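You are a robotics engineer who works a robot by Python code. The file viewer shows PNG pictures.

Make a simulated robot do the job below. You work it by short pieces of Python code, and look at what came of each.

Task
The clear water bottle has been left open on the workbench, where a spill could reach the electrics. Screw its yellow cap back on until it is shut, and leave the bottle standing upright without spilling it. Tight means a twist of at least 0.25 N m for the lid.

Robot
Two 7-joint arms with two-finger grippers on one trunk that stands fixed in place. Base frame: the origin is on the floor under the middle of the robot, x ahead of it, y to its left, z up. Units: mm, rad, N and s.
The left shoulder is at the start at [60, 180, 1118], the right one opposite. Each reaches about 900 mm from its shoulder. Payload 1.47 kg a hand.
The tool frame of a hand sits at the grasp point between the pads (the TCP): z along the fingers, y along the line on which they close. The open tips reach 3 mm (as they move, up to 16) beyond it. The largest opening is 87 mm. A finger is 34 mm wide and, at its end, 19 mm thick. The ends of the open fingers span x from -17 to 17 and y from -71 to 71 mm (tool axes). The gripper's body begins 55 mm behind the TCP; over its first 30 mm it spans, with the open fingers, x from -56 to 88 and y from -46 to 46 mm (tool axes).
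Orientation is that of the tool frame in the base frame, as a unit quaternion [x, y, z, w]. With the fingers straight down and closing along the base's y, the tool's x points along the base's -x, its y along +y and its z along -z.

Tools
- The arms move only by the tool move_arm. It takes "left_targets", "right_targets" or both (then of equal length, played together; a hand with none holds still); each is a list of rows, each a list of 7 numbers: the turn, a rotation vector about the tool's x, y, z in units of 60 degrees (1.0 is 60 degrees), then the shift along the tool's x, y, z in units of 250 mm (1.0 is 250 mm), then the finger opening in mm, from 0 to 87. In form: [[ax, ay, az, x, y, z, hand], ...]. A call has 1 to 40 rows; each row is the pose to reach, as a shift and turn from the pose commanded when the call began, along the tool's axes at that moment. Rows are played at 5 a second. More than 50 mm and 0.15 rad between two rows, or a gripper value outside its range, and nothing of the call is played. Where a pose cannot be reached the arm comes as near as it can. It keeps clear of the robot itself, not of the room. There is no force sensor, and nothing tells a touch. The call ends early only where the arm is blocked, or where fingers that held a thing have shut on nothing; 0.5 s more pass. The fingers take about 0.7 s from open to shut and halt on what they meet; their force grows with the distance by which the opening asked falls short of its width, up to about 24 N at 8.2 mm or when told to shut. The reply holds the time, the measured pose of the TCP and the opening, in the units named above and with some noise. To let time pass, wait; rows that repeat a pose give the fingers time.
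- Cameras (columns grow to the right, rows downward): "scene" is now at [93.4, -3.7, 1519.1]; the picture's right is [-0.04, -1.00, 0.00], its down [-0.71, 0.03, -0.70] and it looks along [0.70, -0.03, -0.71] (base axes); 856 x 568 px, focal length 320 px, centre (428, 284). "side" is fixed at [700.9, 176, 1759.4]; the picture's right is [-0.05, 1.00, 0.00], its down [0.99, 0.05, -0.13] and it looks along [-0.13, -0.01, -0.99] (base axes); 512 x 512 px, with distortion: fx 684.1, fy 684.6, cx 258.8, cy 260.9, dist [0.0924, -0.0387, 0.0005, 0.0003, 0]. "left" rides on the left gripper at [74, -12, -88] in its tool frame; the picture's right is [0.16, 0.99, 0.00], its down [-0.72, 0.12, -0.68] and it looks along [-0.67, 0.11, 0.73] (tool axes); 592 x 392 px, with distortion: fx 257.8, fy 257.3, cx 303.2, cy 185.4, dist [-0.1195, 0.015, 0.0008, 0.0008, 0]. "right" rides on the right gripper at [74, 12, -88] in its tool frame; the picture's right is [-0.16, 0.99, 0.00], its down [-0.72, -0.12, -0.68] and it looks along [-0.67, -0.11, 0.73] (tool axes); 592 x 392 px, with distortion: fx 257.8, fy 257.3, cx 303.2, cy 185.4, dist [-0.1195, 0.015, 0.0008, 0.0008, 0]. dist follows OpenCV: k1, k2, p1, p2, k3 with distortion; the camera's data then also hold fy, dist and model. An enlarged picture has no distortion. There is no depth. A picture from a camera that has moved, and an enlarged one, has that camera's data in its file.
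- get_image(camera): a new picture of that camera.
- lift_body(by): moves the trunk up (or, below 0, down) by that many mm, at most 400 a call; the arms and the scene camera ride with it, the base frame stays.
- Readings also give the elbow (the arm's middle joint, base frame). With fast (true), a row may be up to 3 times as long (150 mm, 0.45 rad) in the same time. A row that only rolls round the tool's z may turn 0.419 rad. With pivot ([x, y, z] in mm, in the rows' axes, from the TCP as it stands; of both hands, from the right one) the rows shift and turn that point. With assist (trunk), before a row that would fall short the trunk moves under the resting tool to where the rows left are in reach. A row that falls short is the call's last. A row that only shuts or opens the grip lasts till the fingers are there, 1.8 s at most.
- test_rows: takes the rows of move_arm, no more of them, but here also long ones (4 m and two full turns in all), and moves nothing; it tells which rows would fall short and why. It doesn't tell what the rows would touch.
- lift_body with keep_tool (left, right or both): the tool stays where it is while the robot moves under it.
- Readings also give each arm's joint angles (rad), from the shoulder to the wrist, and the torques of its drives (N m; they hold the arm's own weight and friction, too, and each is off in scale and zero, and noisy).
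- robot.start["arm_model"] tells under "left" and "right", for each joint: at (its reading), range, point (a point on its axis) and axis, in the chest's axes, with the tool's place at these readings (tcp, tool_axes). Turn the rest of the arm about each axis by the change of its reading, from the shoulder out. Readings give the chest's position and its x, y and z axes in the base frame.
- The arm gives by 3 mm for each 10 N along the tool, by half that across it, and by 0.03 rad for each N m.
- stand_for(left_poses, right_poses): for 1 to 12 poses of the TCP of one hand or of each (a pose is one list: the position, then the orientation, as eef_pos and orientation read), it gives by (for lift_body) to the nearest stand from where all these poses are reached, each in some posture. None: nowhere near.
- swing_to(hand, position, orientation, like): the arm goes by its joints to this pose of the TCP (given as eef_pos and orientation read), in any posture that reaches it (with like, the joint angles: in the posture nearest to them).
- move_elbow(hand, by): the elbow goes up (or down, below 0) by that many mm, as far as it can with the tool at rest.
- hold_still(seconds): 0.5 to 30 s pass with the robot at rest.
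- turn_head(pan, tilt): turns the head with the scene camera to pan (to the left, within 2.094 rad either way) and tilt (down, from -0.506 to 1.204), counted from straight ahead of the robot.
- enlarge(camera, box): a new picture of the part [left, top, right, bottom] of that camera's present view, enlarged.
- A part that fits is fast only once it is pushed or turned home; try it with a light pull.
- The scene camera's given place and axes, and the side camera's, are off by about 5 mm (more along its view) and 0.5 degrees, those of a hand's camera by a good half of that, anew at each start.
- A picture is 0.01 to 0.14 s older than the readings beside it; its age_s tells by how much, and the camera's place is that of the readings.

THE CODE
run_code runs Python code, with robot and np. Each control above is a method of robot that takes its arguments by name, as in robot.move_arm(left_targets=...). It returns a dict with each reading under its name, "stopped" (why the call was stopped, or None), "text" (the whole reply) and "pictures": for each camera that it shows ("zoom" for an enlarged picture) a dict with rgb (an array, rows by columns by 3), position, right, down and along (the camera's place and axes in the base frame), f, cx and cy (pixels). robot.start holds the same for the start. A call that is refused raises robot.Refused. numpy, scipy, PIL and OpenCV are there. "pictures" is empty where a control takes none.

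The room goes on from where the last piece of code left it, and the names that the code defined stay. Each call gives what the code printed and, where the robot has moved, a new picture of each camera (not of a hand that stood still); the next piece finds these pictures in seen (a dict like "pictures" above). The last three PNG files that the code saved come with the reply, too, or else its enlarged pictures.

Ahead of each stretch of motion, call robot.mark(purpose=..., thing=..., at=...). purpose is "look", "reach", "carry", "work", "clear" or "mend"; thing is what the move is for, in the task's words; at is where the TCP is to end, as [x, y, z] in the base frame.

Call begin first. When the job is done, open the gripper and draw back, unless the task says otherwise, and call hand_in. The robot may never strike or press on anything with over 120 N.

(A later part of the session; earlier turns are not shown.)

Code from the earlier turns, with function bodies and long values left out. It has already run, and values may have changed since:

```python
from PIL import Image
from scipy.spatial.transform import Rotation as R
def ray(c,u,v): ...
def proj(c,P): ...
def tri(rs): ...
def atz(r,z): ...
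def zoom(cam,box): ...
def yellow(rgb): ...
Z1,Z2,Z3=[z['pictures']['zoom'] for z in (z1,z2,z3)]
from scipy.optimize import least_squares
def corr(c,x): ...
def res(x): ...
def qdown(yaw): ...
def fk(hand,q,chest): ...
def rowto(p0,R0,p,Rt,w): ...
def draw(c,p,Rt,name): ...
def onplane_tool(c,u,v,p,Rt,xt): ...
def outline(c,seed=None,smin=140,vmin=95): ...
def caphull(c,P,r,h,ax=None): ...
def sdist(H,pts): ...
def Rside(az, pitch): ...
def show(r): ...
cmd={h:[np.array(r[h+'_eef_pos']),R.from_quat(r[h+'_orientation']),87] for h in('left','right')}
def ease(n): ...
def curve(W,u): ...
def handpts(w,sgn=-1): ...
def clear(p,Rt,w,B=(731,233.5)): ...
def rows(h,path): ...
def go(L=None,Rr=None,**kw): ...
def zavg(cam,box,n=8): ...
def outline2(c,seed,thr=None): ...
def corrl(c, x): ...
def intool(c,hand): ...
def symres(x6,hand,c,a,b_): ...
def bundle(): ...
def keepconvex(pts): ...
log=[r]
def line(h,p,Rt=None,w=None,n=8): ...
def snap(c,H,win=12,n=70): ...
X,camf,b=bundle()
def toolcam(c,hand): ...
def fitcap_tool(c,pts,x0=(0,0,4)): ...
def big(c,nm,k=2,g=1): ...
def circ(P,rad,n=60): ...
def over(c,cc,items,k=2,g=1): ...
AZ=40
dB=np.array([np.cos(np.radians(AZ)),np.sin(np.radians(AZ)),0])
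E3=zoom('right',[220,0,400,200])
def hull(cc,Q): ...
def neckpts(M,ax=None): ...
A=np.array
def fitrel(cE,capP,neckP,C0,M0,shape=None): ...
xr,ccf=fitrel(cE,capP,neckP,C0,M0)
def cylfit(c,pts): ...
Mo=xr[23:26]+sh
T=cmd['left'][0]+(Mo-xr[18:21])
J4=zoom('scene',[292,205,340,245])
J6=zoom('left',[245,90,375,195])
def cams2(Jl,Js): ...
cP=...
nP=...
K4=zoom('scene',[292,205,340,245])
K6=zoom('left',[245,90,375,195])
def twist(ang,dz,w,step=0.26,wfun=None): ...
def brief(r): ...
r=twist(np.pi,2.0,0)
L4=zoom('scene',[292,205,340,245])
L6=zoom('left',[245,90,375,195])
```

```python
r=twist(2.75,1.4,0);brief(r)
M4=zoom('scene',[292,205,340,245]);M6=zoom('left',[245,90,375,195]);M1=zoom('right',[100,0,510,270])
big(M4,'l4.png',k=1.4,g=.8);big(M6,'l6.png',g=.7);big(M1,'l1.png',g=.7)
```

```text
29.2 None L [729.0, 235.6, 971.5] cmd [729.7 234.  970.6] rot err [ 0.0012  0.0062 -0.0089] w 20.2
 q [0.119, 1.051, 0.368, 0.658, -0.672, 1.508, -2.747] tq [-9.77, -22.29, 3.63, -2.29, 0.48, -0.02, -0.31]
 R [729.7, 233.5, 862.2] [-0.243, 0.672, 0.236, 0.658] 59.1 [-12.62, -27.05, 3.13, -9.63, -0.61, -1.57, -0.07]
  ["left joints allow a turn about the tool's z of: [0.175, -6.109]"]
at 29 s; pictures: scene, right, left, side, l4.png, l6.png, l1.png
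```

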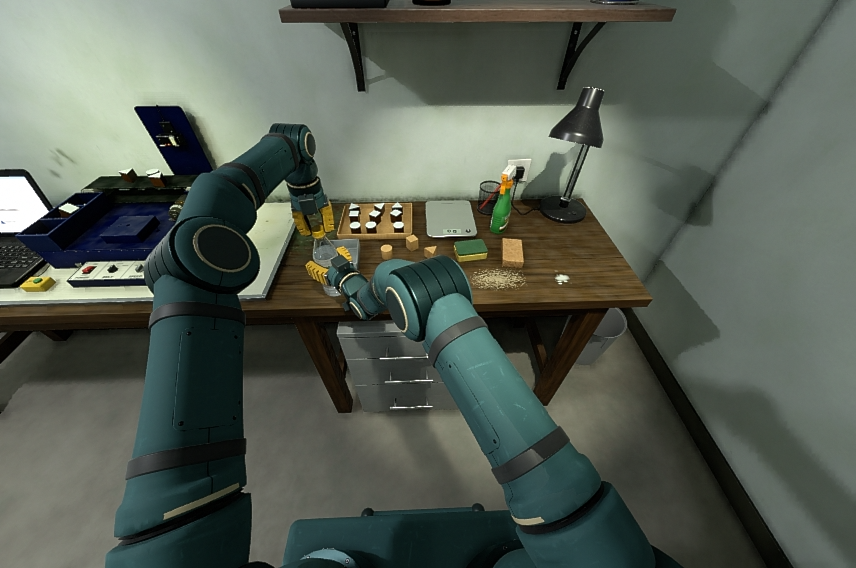

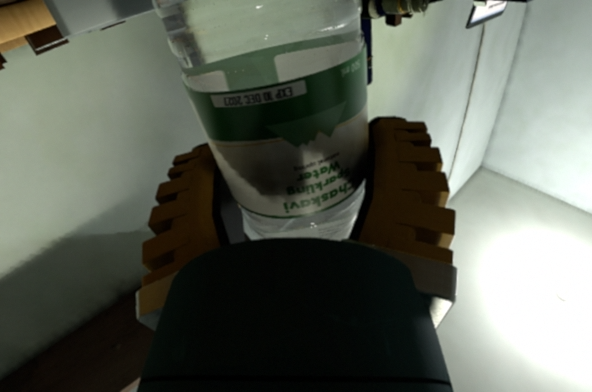

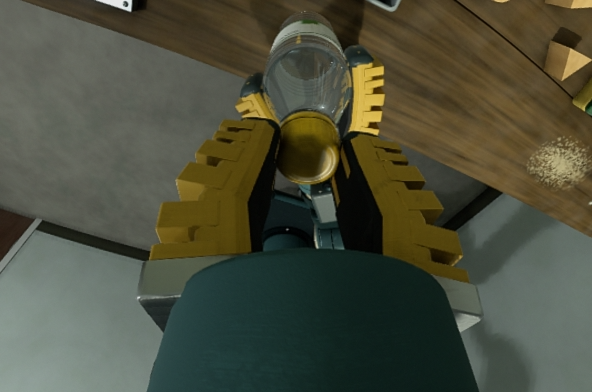

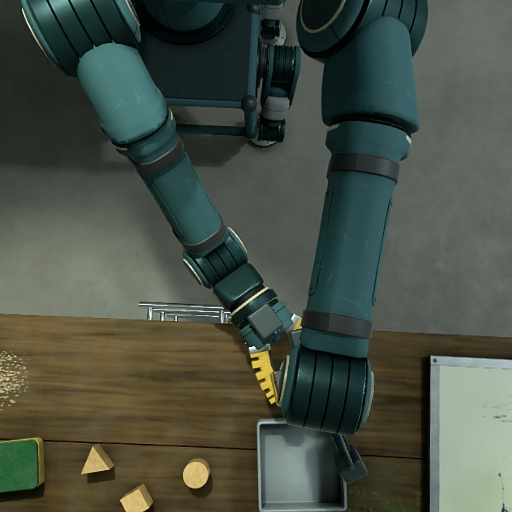

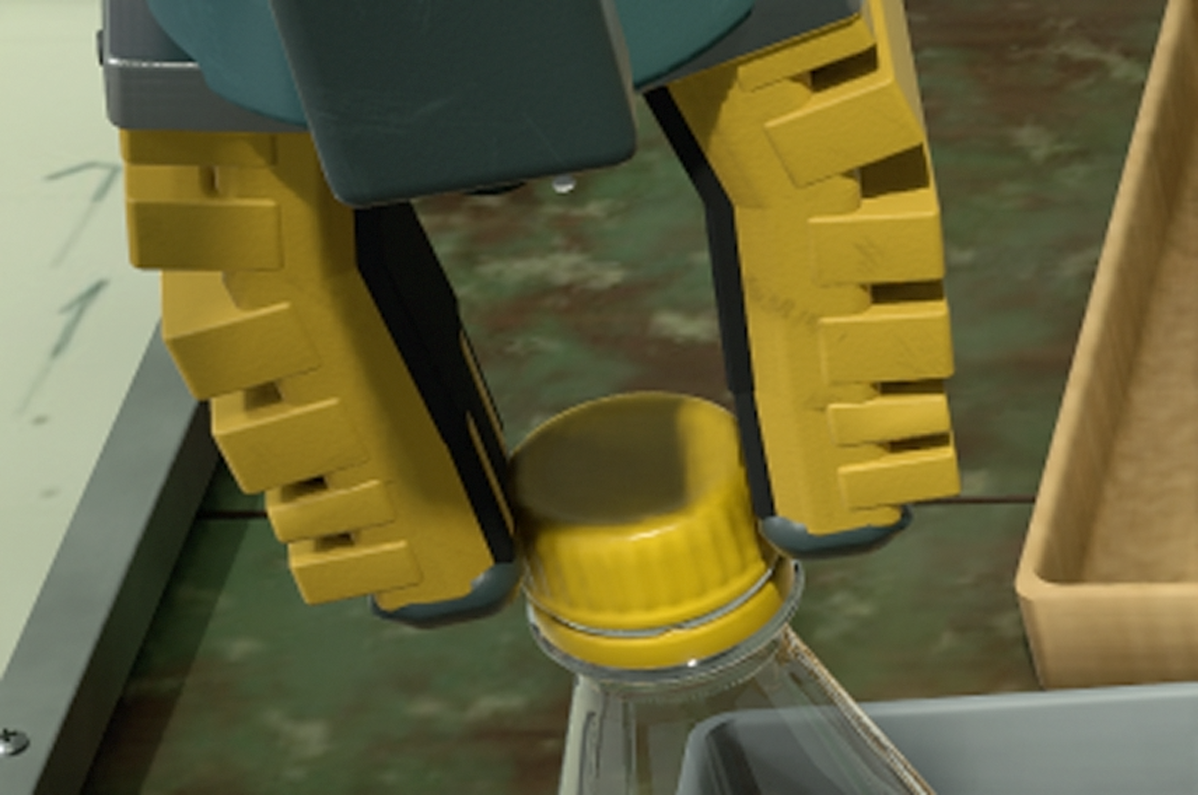

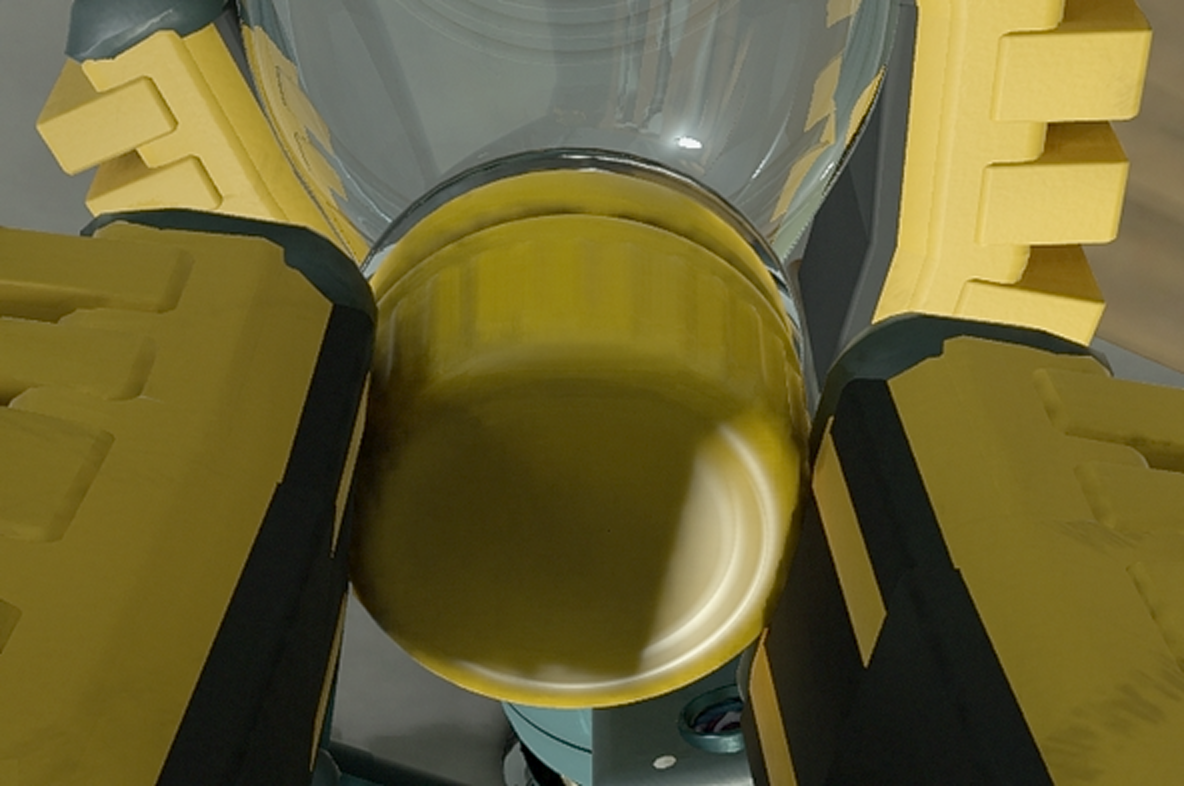

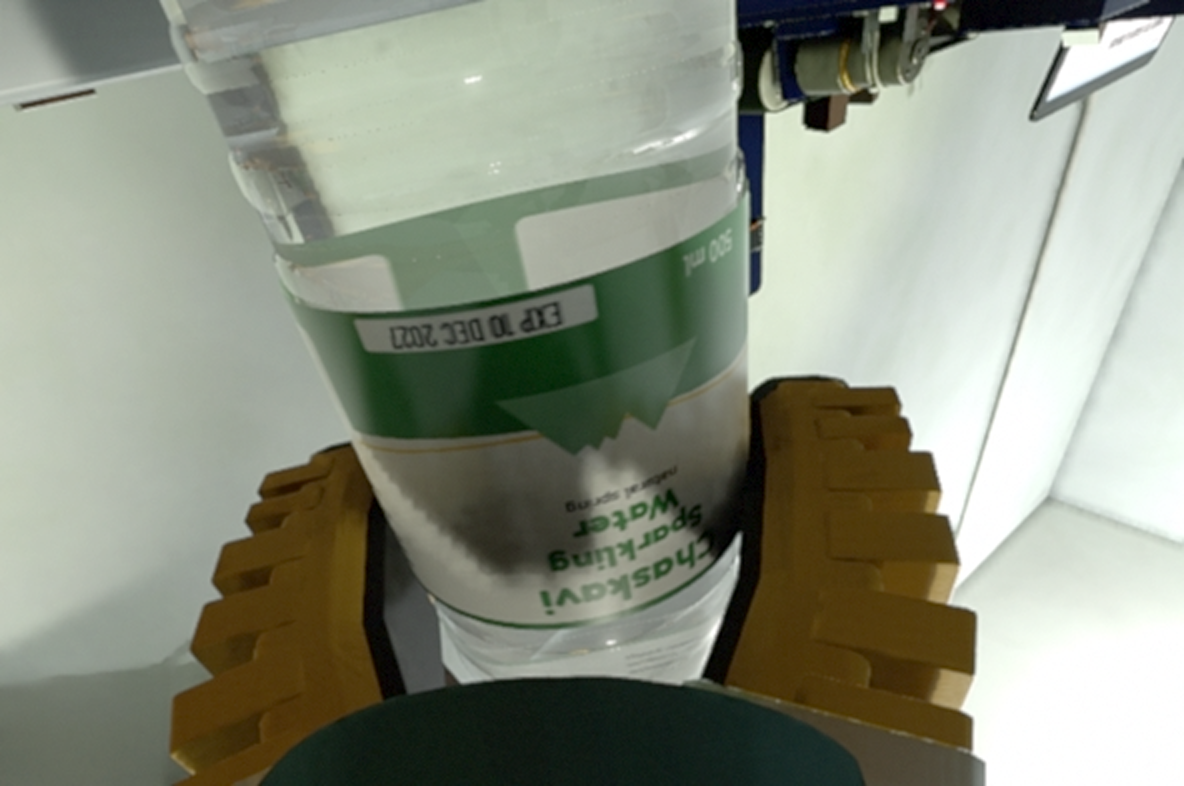

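```python
robot.mark(purpose='work',thing='yellow cap',at=list(cmd['left'][0]))
ang=0.14
Lr=[[0,0,ang*u/(np.pi/3),0,0,0,0] for u in(0,0,0,0.25,0.6,0.85,1)]
Rr=[[0,0,0,0,0,0,42]]*len(Lr)
r=robot.move_arm(left_targets=Lr,right_targets=Rr);log.append(r)
cmd['left'][1]=cmd['left'][1]*R.from_rotvec([0,0,ang]);cmd['right'][2]=42
brief(r)
N4=zoom('scene',[292,205,340,245]);N6=zoom('left',[245,90,375,195]);N1=zoom('right',[100,0,510,270])
big(N4,'l4.png',k=1.4,g=.8);big(N6,'l6.png',g=.7);big(N1,'l1.png',g=.7)
```

```text
31.6 None L [730.1, 235.0, 971.6] cmd [729.7 234.  970.6] rot err [ 0.0078  0.0044 -0.0161] w 20.2
 q [0.124, 1.051, 0.382, 0.658, -0.688, 1.511, -2.88] tq [-9.42, -20.62, 3.34, -1.68, 0.8, 1.01, -0.4]
 R [728.1, 233.6, 861.4] [-0.242, 0.671, 0.236, 0.66] 54.0 [-11.85, -28.09, 2.42, -10.67, -0.33, -1.41, 0.0]
  ["left joints allow a turn about the tool's z of: [0.175, -6.109]", "right joints allow a turn about the tool's z of: [4.887, -4.189]"]
at 32 s; pictures: scene, right, left, side, l4.png, l6.png, l1.png
```

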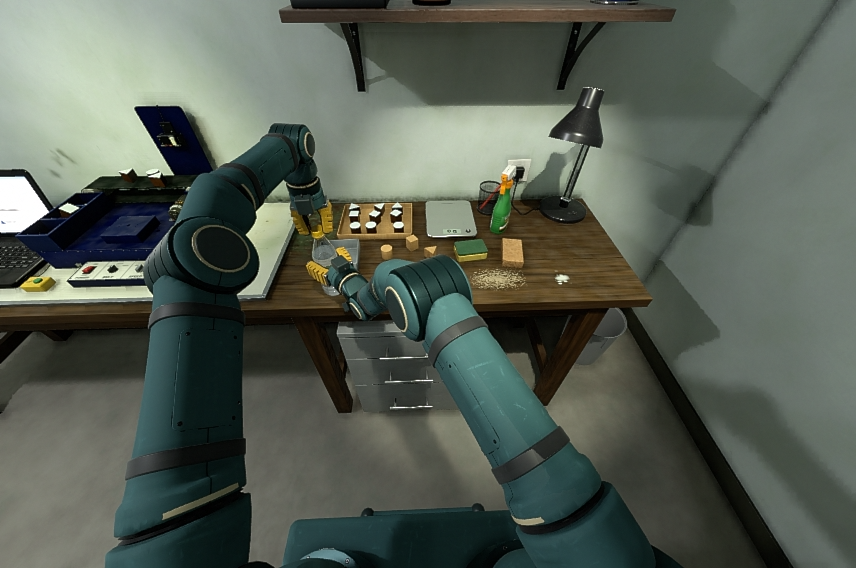

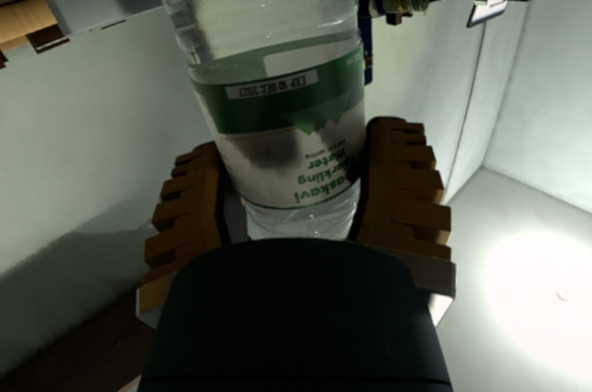

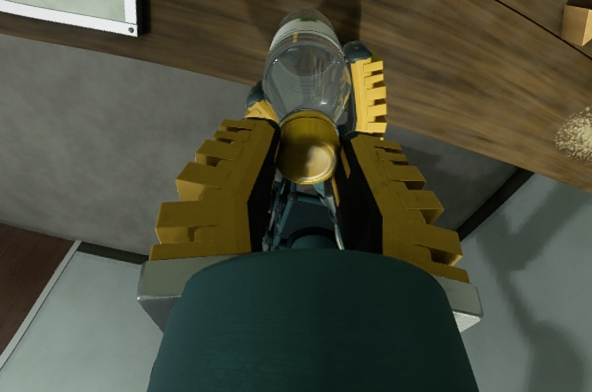

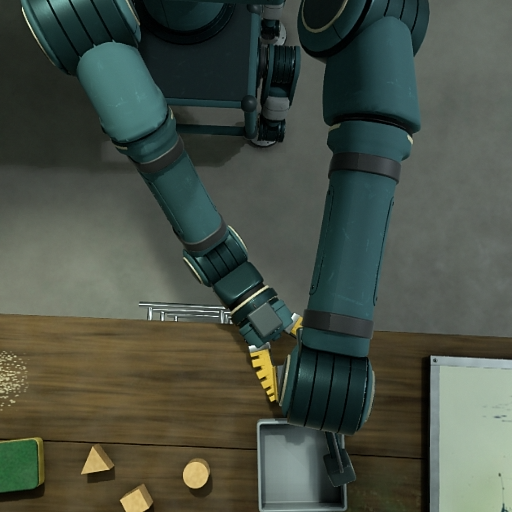

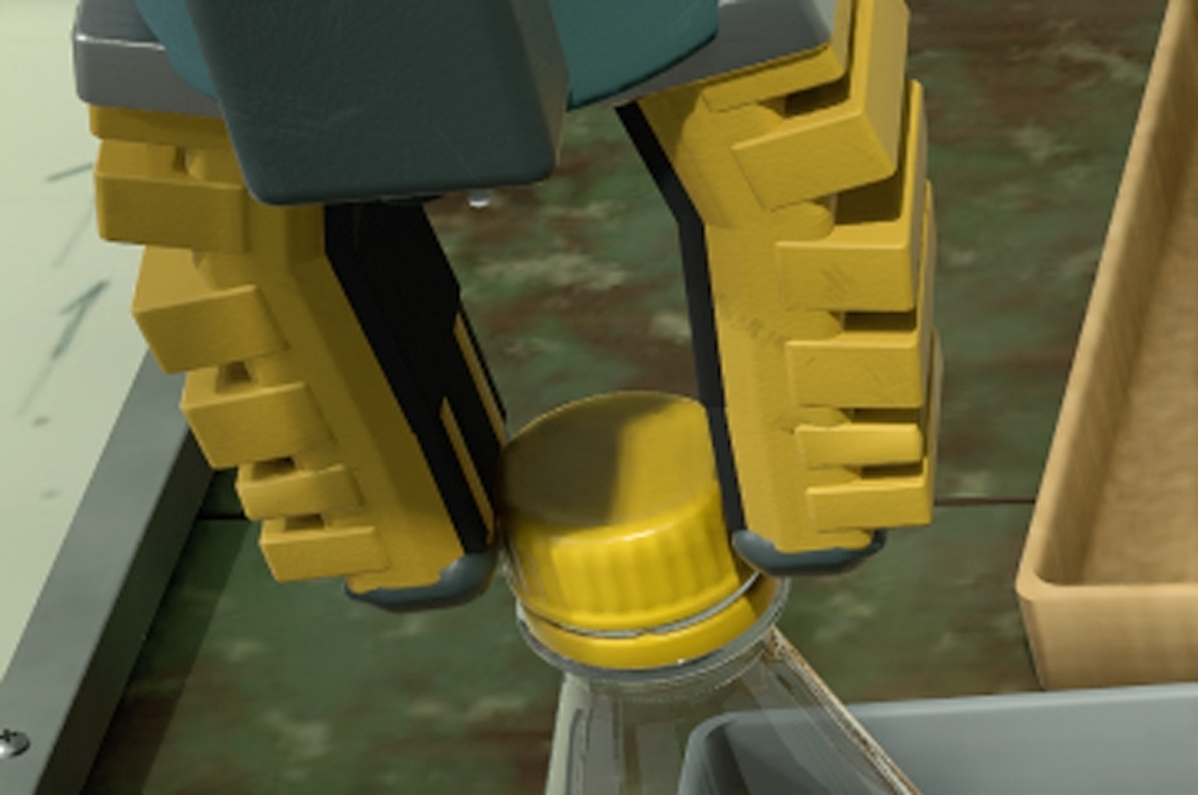

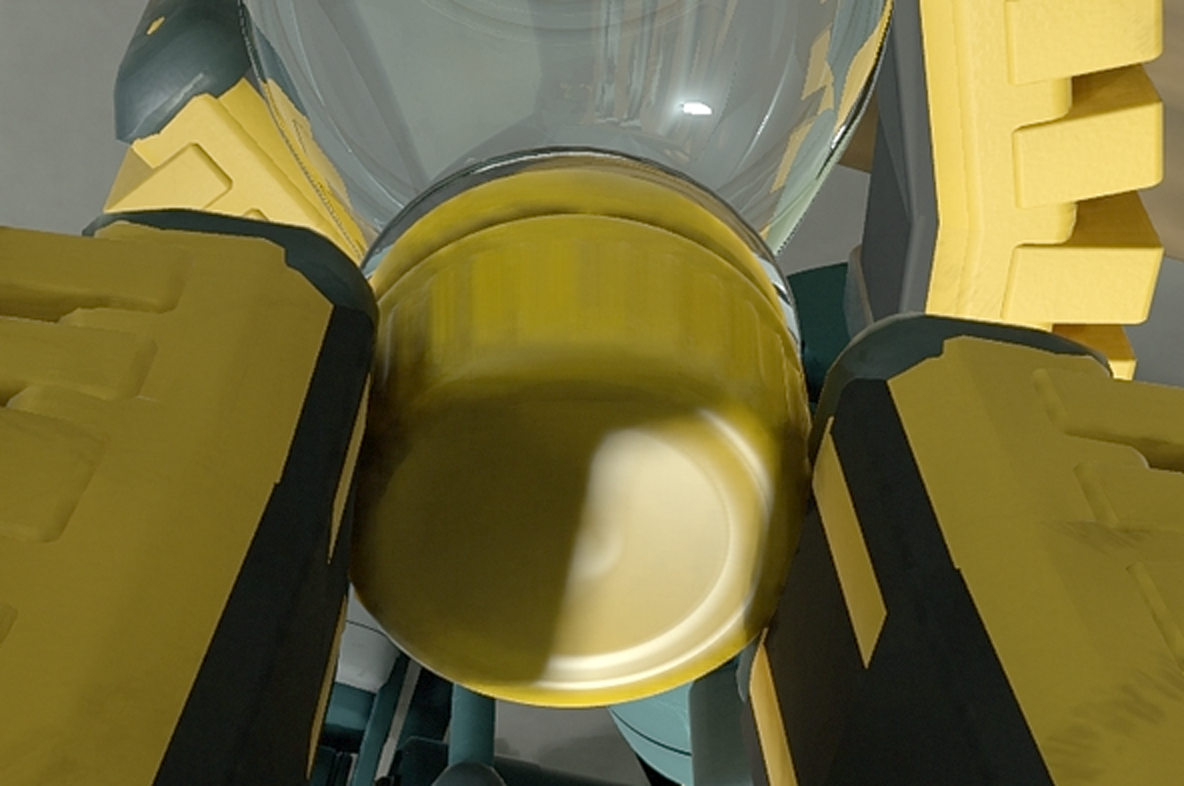

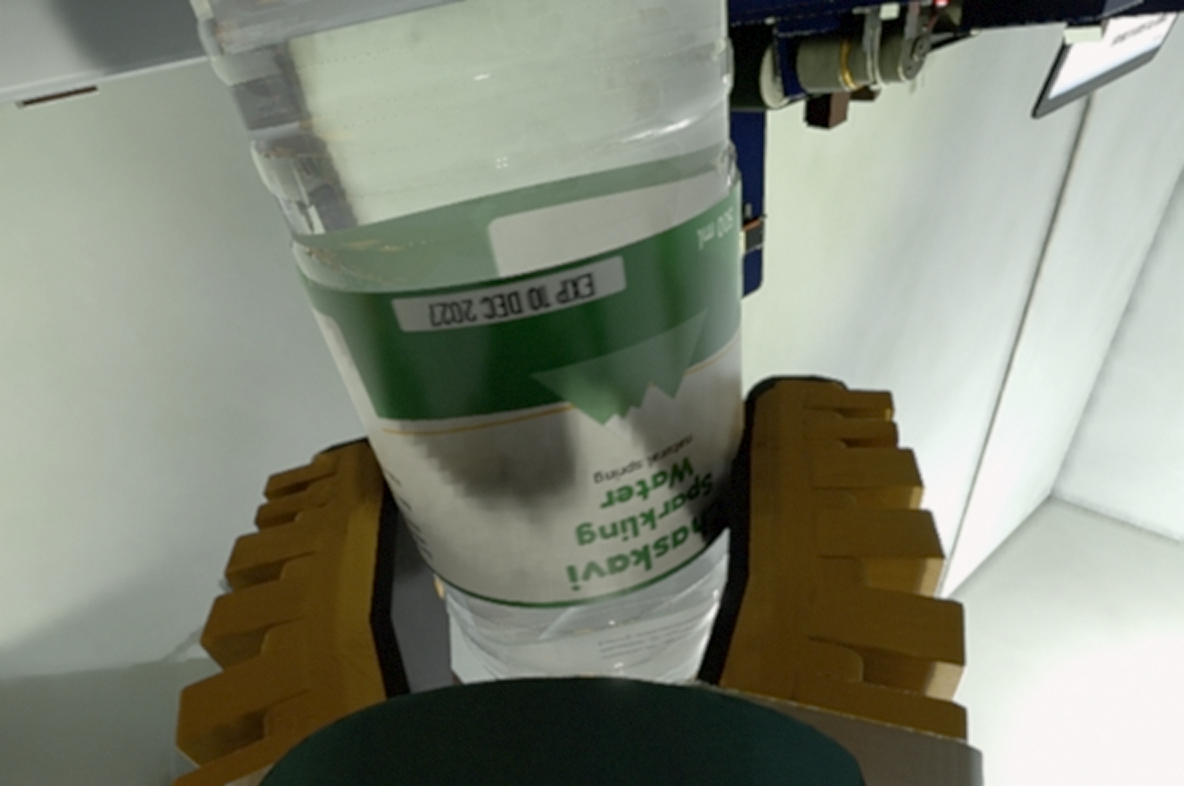

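```python
print(cylfit(N1,A([(302,283),(333,360),(358,420),(740,190),(741,300),(742,390)])/2))
pb=cmd['right'][0]-140*dB+[0,0,25]
robot.mark(purpose='clear',thing='clear water bottle',at=list(pb))
p0,R0,_=cmd['right']
Rp=[(p0,R0,w) for w in(52,60,68,78,87)]
Rp+=[(p0+(pb-p0)*[u,u,u*u],Rside(AZ,1+9*u*u),87) for u in ease(9)]
r=go(None,Rp);log.append(r);brief(r)
O4=zoom('scene',[285,215,375,305]);O1=zoom('right',[200,0,420,240])
big(O4,'o4.png',k=1.4);big(O1,'o1.png',g=.8)
```

```text
(array([-1.891,  6.315,  0.002,  0.103]), array([-0.02,  0.04, -0.02,  0.  , -0.01,  0.  ]))
36.0 None L [729.7, 234.5, 973.1] cmd [729.7 234.  970.6] rot err [0.0059 0.0023 0.0019] w 20.2
 q [0.124, 1.051, 0.384, 0.661, -0.686, 1.513, -2.892] tq [-7.14, -21.81, 2.39, -2.47, 0.14, 0.01, 0.03]
 R [622.4, 144.0, 884.8] [-0.262, 0.72, 0.219, 0.604] 87.0 [-8.72, -22.25, 1.04, -7.55, 0.02, -1.31, -0.13]
  ["right joints allow a turn about the tool's z of: [5.411, -2.094]"]
at 36 s; pictures: scene, right, side, o4.png, o1.png
```

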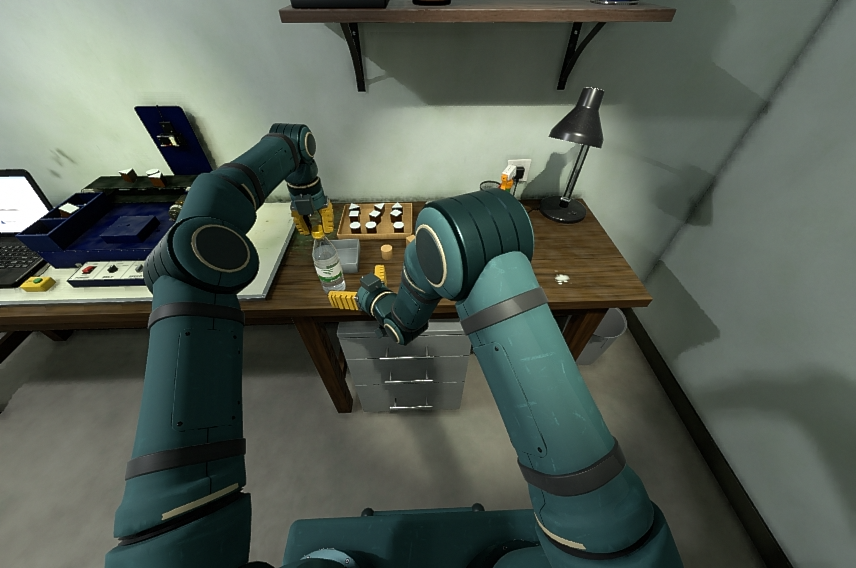

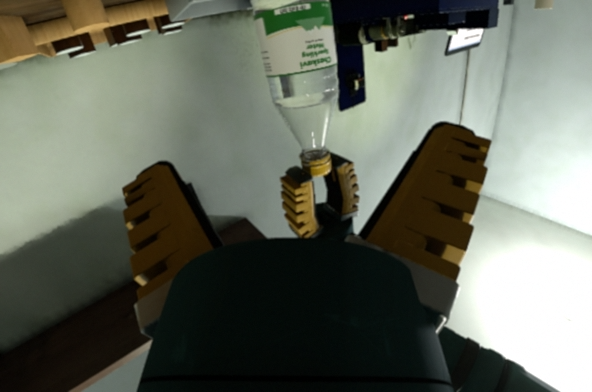

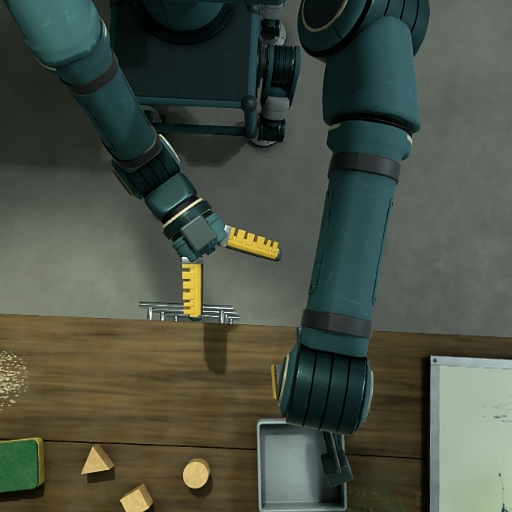

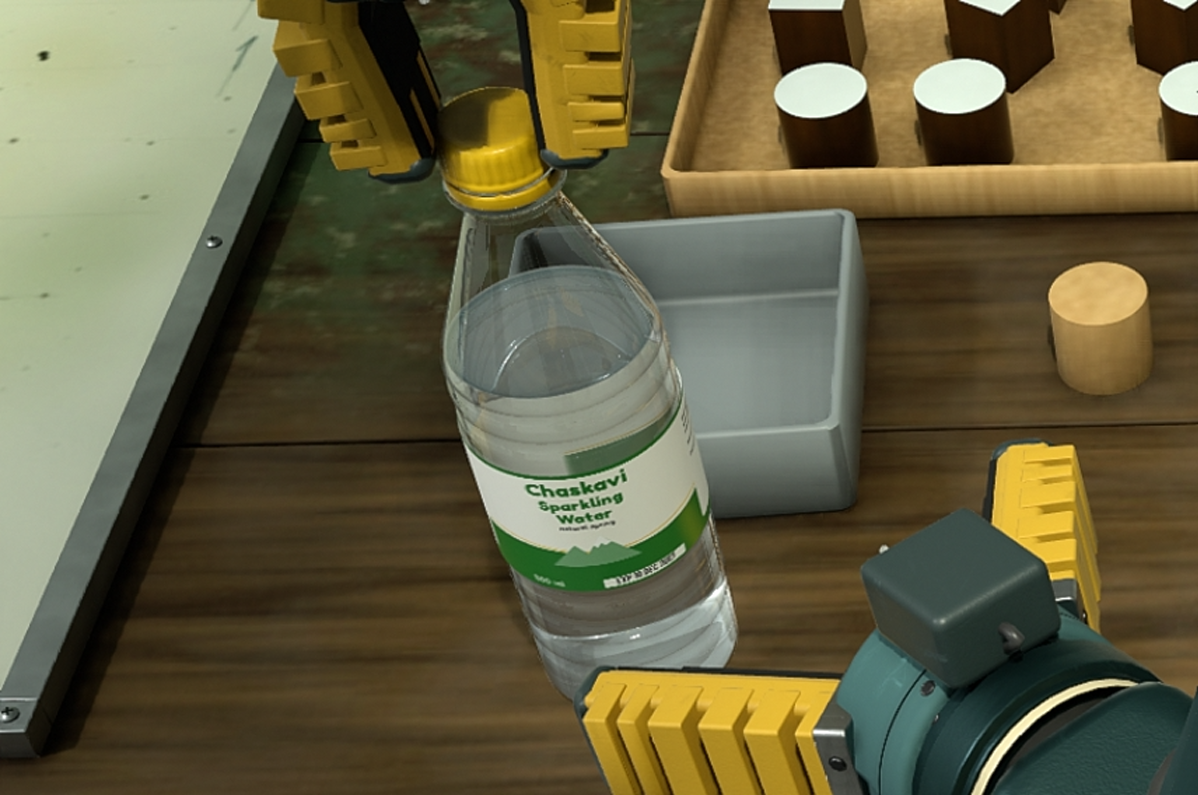

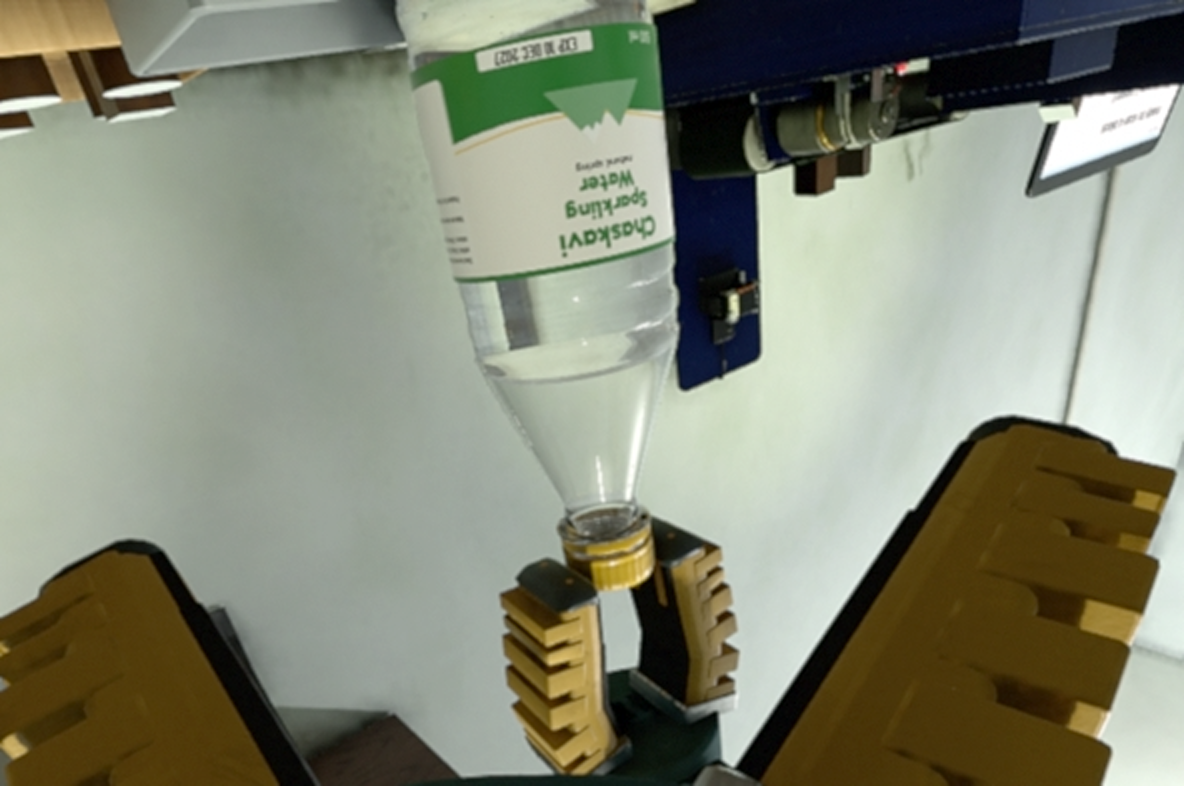

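```python
k6=A([1,1,1,.001,.001,.001])
cR=corrl(camf(X,'right',9,O1),xr[6:12]*k6);cS=corrl(camf(X,'scene',9,O4),xr[12:18]*k6)
O6=zoom('left',[220,0,390,130]);cL=corrl(camf(X,'left',9,O6),xr[0:6]*k6)
# label's edge heights from the earlier, upright view
cR0=corrl(camf(X,'right',9,E3),xr[6:12]*k6)
def hitcyl(o,d,P,a,rad=31.6):
    w=o-P;w2=w-a*(w@a);d2=d-a*(d@a);t=np.roots([d2@d2,2*w2@d2,w2@w2-rad**2]).real.min();return (w+t*d)@a
up=A([0,0,1.]);hl=[hitcyl(*ray(cR0,u_/2,v_/2),xr[23:26],up) for u_,v_ in((540,59),(580,352))];print(hl)
rs=[ray(cR,u_/2,v_/2) for u_,v_ in((411,75),(432,180),(455,278),(656,25),(666,140),(674,238))]+[ray(cS,u_/1.4,v_/1.4+1.3) for u_,v_ in((465,447),(489,515),(505,560),(683,395),(700,460),(711,512))]
def res(x):
    P=x[:3];a=A([x[3],x[4],1]);a/=np.linalg.norm(a)
    r_=[(abs((o-P)@np.cross(d,a))/np.linalg.norm(np.cross(d,a))-31.6)/.5 for o,d in rs]
    r_+=[(hitcyl(*ray(cR,530/2,35/2),P,a)-hl[0])/.7,(hitcyl(*ray(cR,570/2,270/2),P,a)-hl[1])/.7,(hitcyl(*ray(cS,610/1.4,590/1.4+1.3),P,a)-hl[0])/.7,(hitcyl(*ray(cS,580/1.4,473/1.4+1.3),P,a)-hl[1])/.7]
    r_+=list((P-[730.3,233.6,963.5])/1.0)
    return r_
f=least_squares(res,[730,234,963,0,0]);print(f.x.round(3),np.round(f.fun,1))
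a=A([f.x[3],f.x[4],1]);a/=np.linalg.norm(a);base=f.x[:3]-a*212;print('base',base,'tilt',np.degrees(np.arccos(a[2])))
Ra=R.align_vectors([a],[up])[0]
its=[Ra.apply(circ([0,0,h],rr))+f.x[:3] for h,rr in((hl[0],31.6),(hl[1],31.6),(-203,31.5))]
Image.fromarray(over(O6,cL,its,g=.8)).save('o1.png');Image.fromarray(over(O4,cS,its,k=1.4)).save('o2.png')
```

```text
[np.float64(-148.4958521897089), np.float64(-99.23762593382096)]
[730.35  232.995 962.29   -0.039  -0.024] [ 1.9  2.9  2.1 -0.9 -0.8 -0.9  2.6  1.7  1.1 -1.1 -0.5 -1.5  1.4  0.9 -1.8 -1.4  0.1 -0.6 -1.2]
base [738.6136619  238.07963265 750.5124135 ] tilt 2.6230627077322897
at 36 s; pictures: o1.png, o2.png
```

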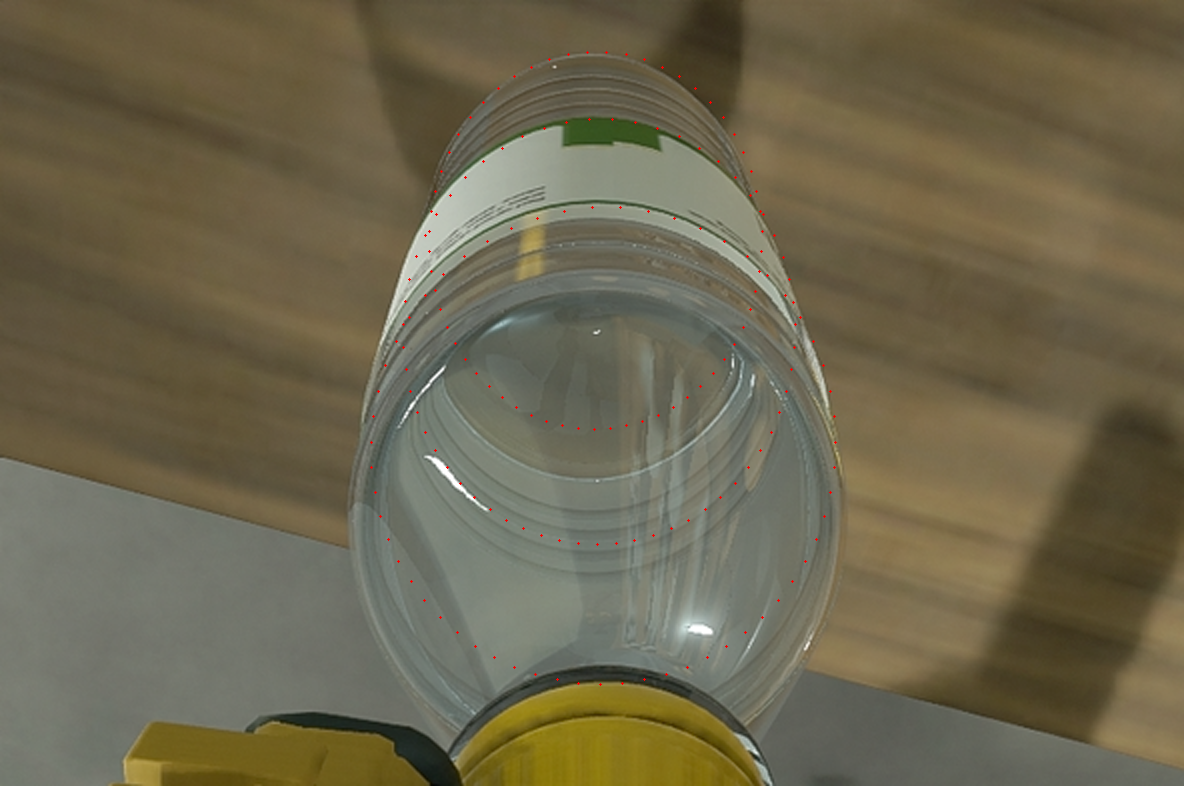

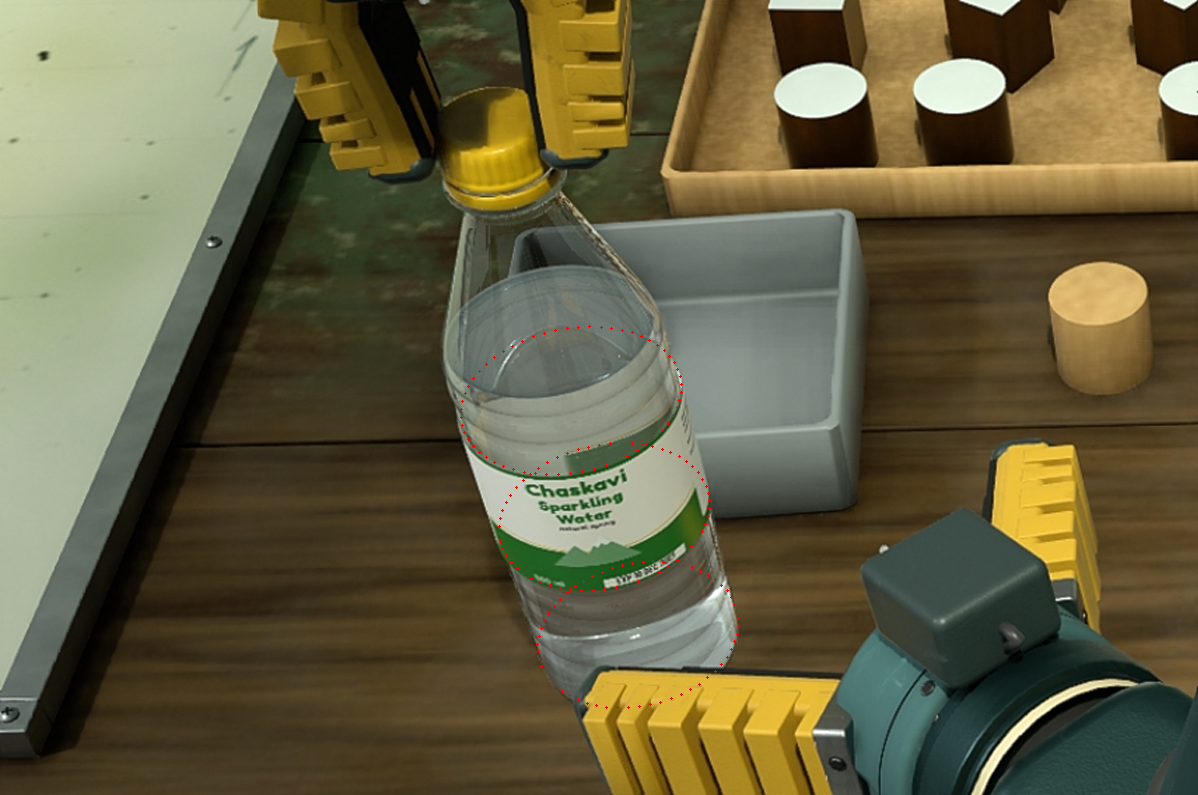

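```python
p1=cmd['left'][0]+[8.5,5.3,0];Rl=cmd['left'][1]
Lp=line('left',p1,n=5)+[(p1,Rl,w) for w in(26,38,56,62)]
u=ease(9);pl=curve([p1,p1+[-25,-2,24],[630,250,1060]],u)
Lq=[(pl[i],Rl,62+25*u[i]) for i in range(9)]
tx=robot.test_rows(left_targets=rows('left',Lp+Lq))['text'];print(tx)
if tx.startswith('every'):
    robot.mark(purpose='mend',thing='clear water bottle',at=list(p1))
    r=go(Lp[:5]);brief(r)
    robot.mark(purpose='clear',thing='yellow cap',at=[630,250,1060])
    r=go(Lp[5:]+Lq);brief(r)
    Q4=zoom('scene',[285,215,375,305]);Q1=zoom('right',[270,125,360,195]);Q2=zoom('side',[210,320,350,430])
    big(Q4,'q4.png',k=1.4);big(Q1,'q1.png',g=.8);Image.fromarray(np.hstack([Z2['rgb'],Q2['rgb']])).save('q2.png')
```

```text
every row is in reach
37.4 None L [736.8, 238.6, 970.8] cmd [738.2 239.3 970.6] rot err [-0.0019 -0.0021  0.004 ] w 20.2
 q [0.108, 1.107, 0.382, 0.538, -0.688, 1.562, -2.941] tq [-7.28, -23.13, 1.7, -3.54, -0.22, -0.23, 0.0]
 R [622.9, 144.2, 884.9] [-0.26, 0.72, 0.218, 0.606] 87.0 [-8.84, -22.63, 1.26, -7.12, -0.02, -1.41, -0.1]
  ["left joints allow a turn about the tool's z of: [0.0, -6.109]"]
41.7 None L [628.3, 248.3, 1059.0] cmd [ 630.  250. 1060.] rot err [-0.004  -0.0002 -0.0001] w 86.6
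 q [0.23, 0.62, 0.431, 1.222, -0.597, 1.428, -2.78] tq [-5.78, -20.26, 4.12, -4.23, 0.04, -0.23, 0.05]
 R [623.7, 144.5, 884.9] [-0.26, 0.72, 0.218, 0.606] 87.0 [-8.85, -23.06, 1.22, -7.17, -0.02, -1.39, -0.12]
  ["left joints allow a turn about the tool's z of: [0.349, -6.283]"]
at 42 s; pictures: scene, left, side, q4.png, q1.png, q2.png
```

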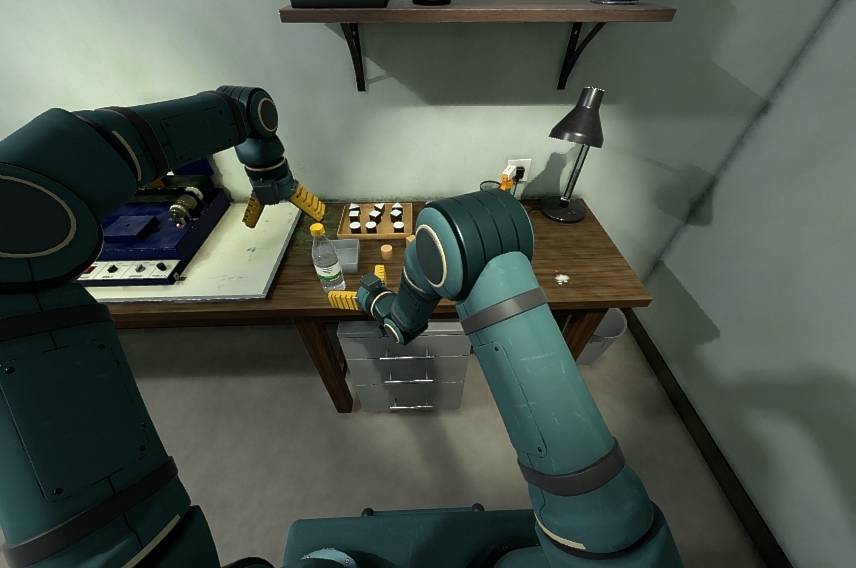

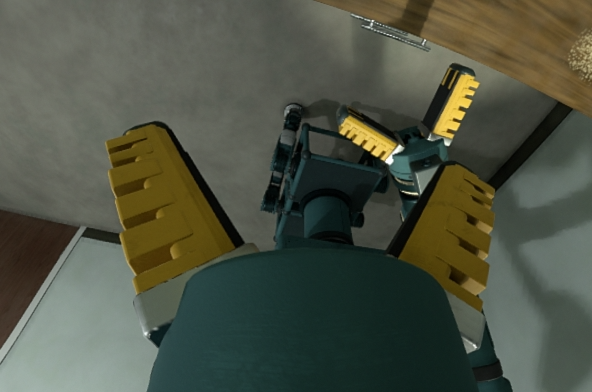

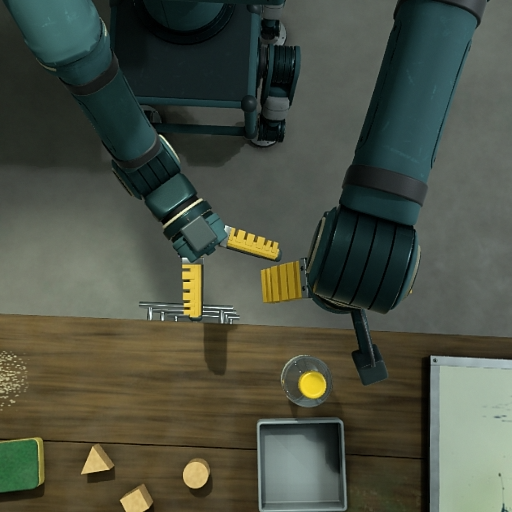

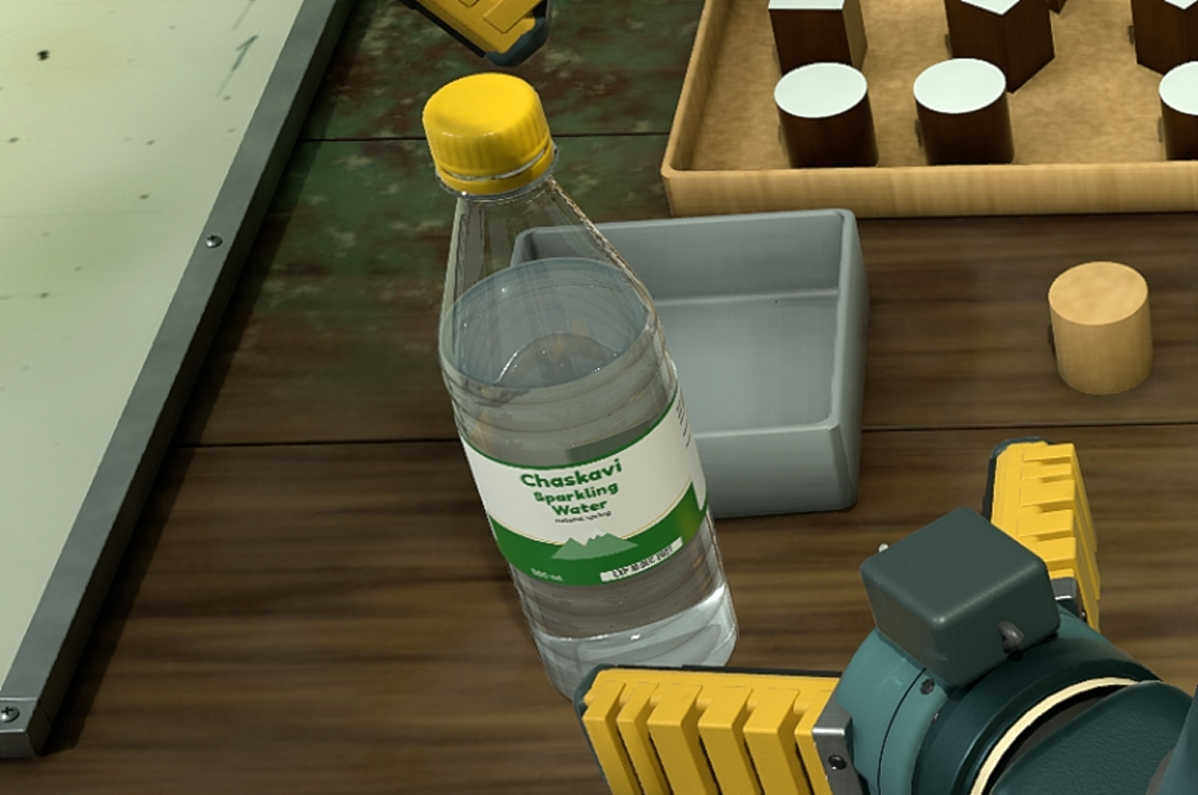

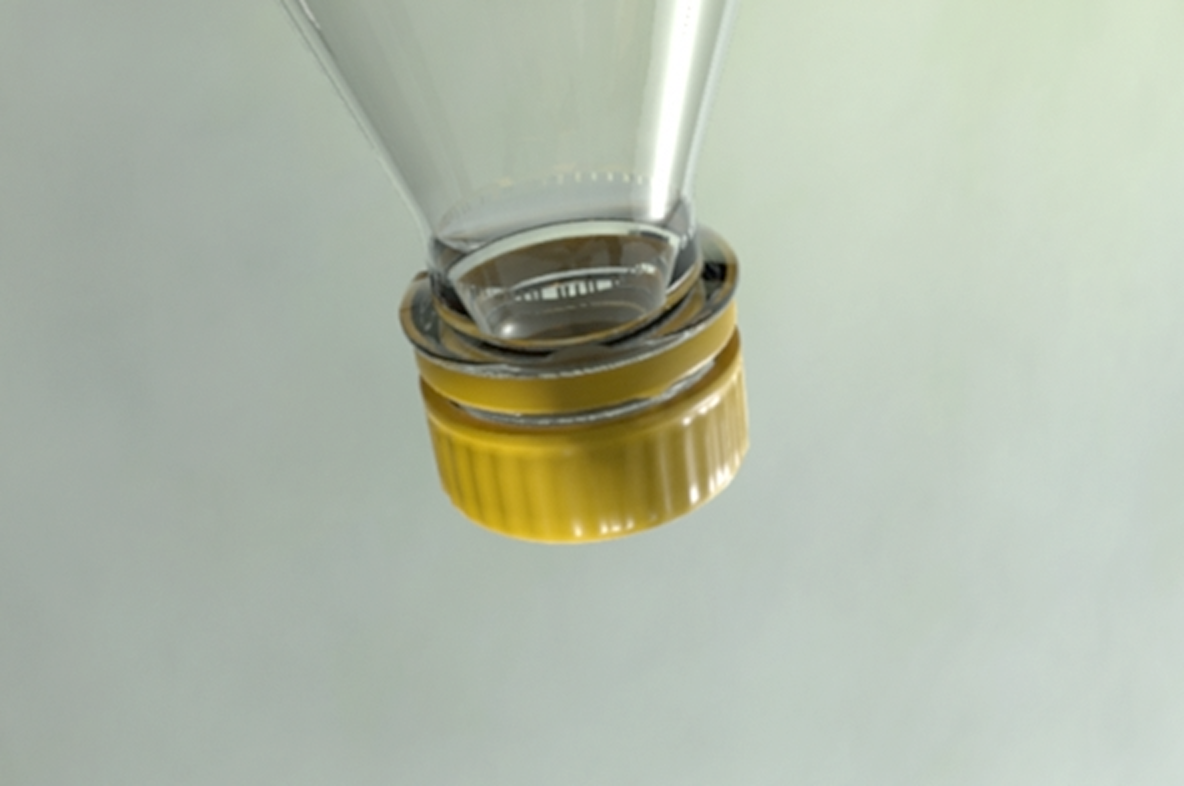

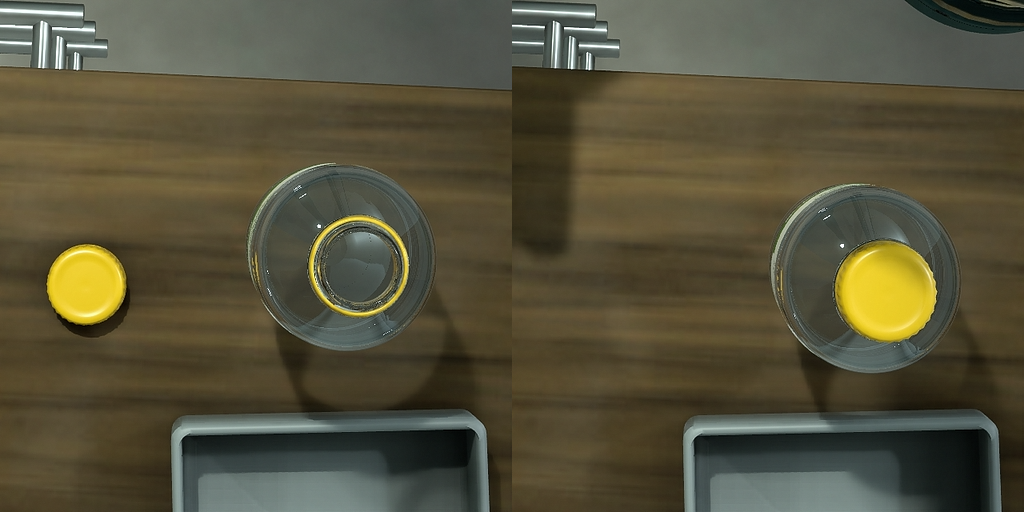

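Request:
hand_in()

```text
Handed in.
```

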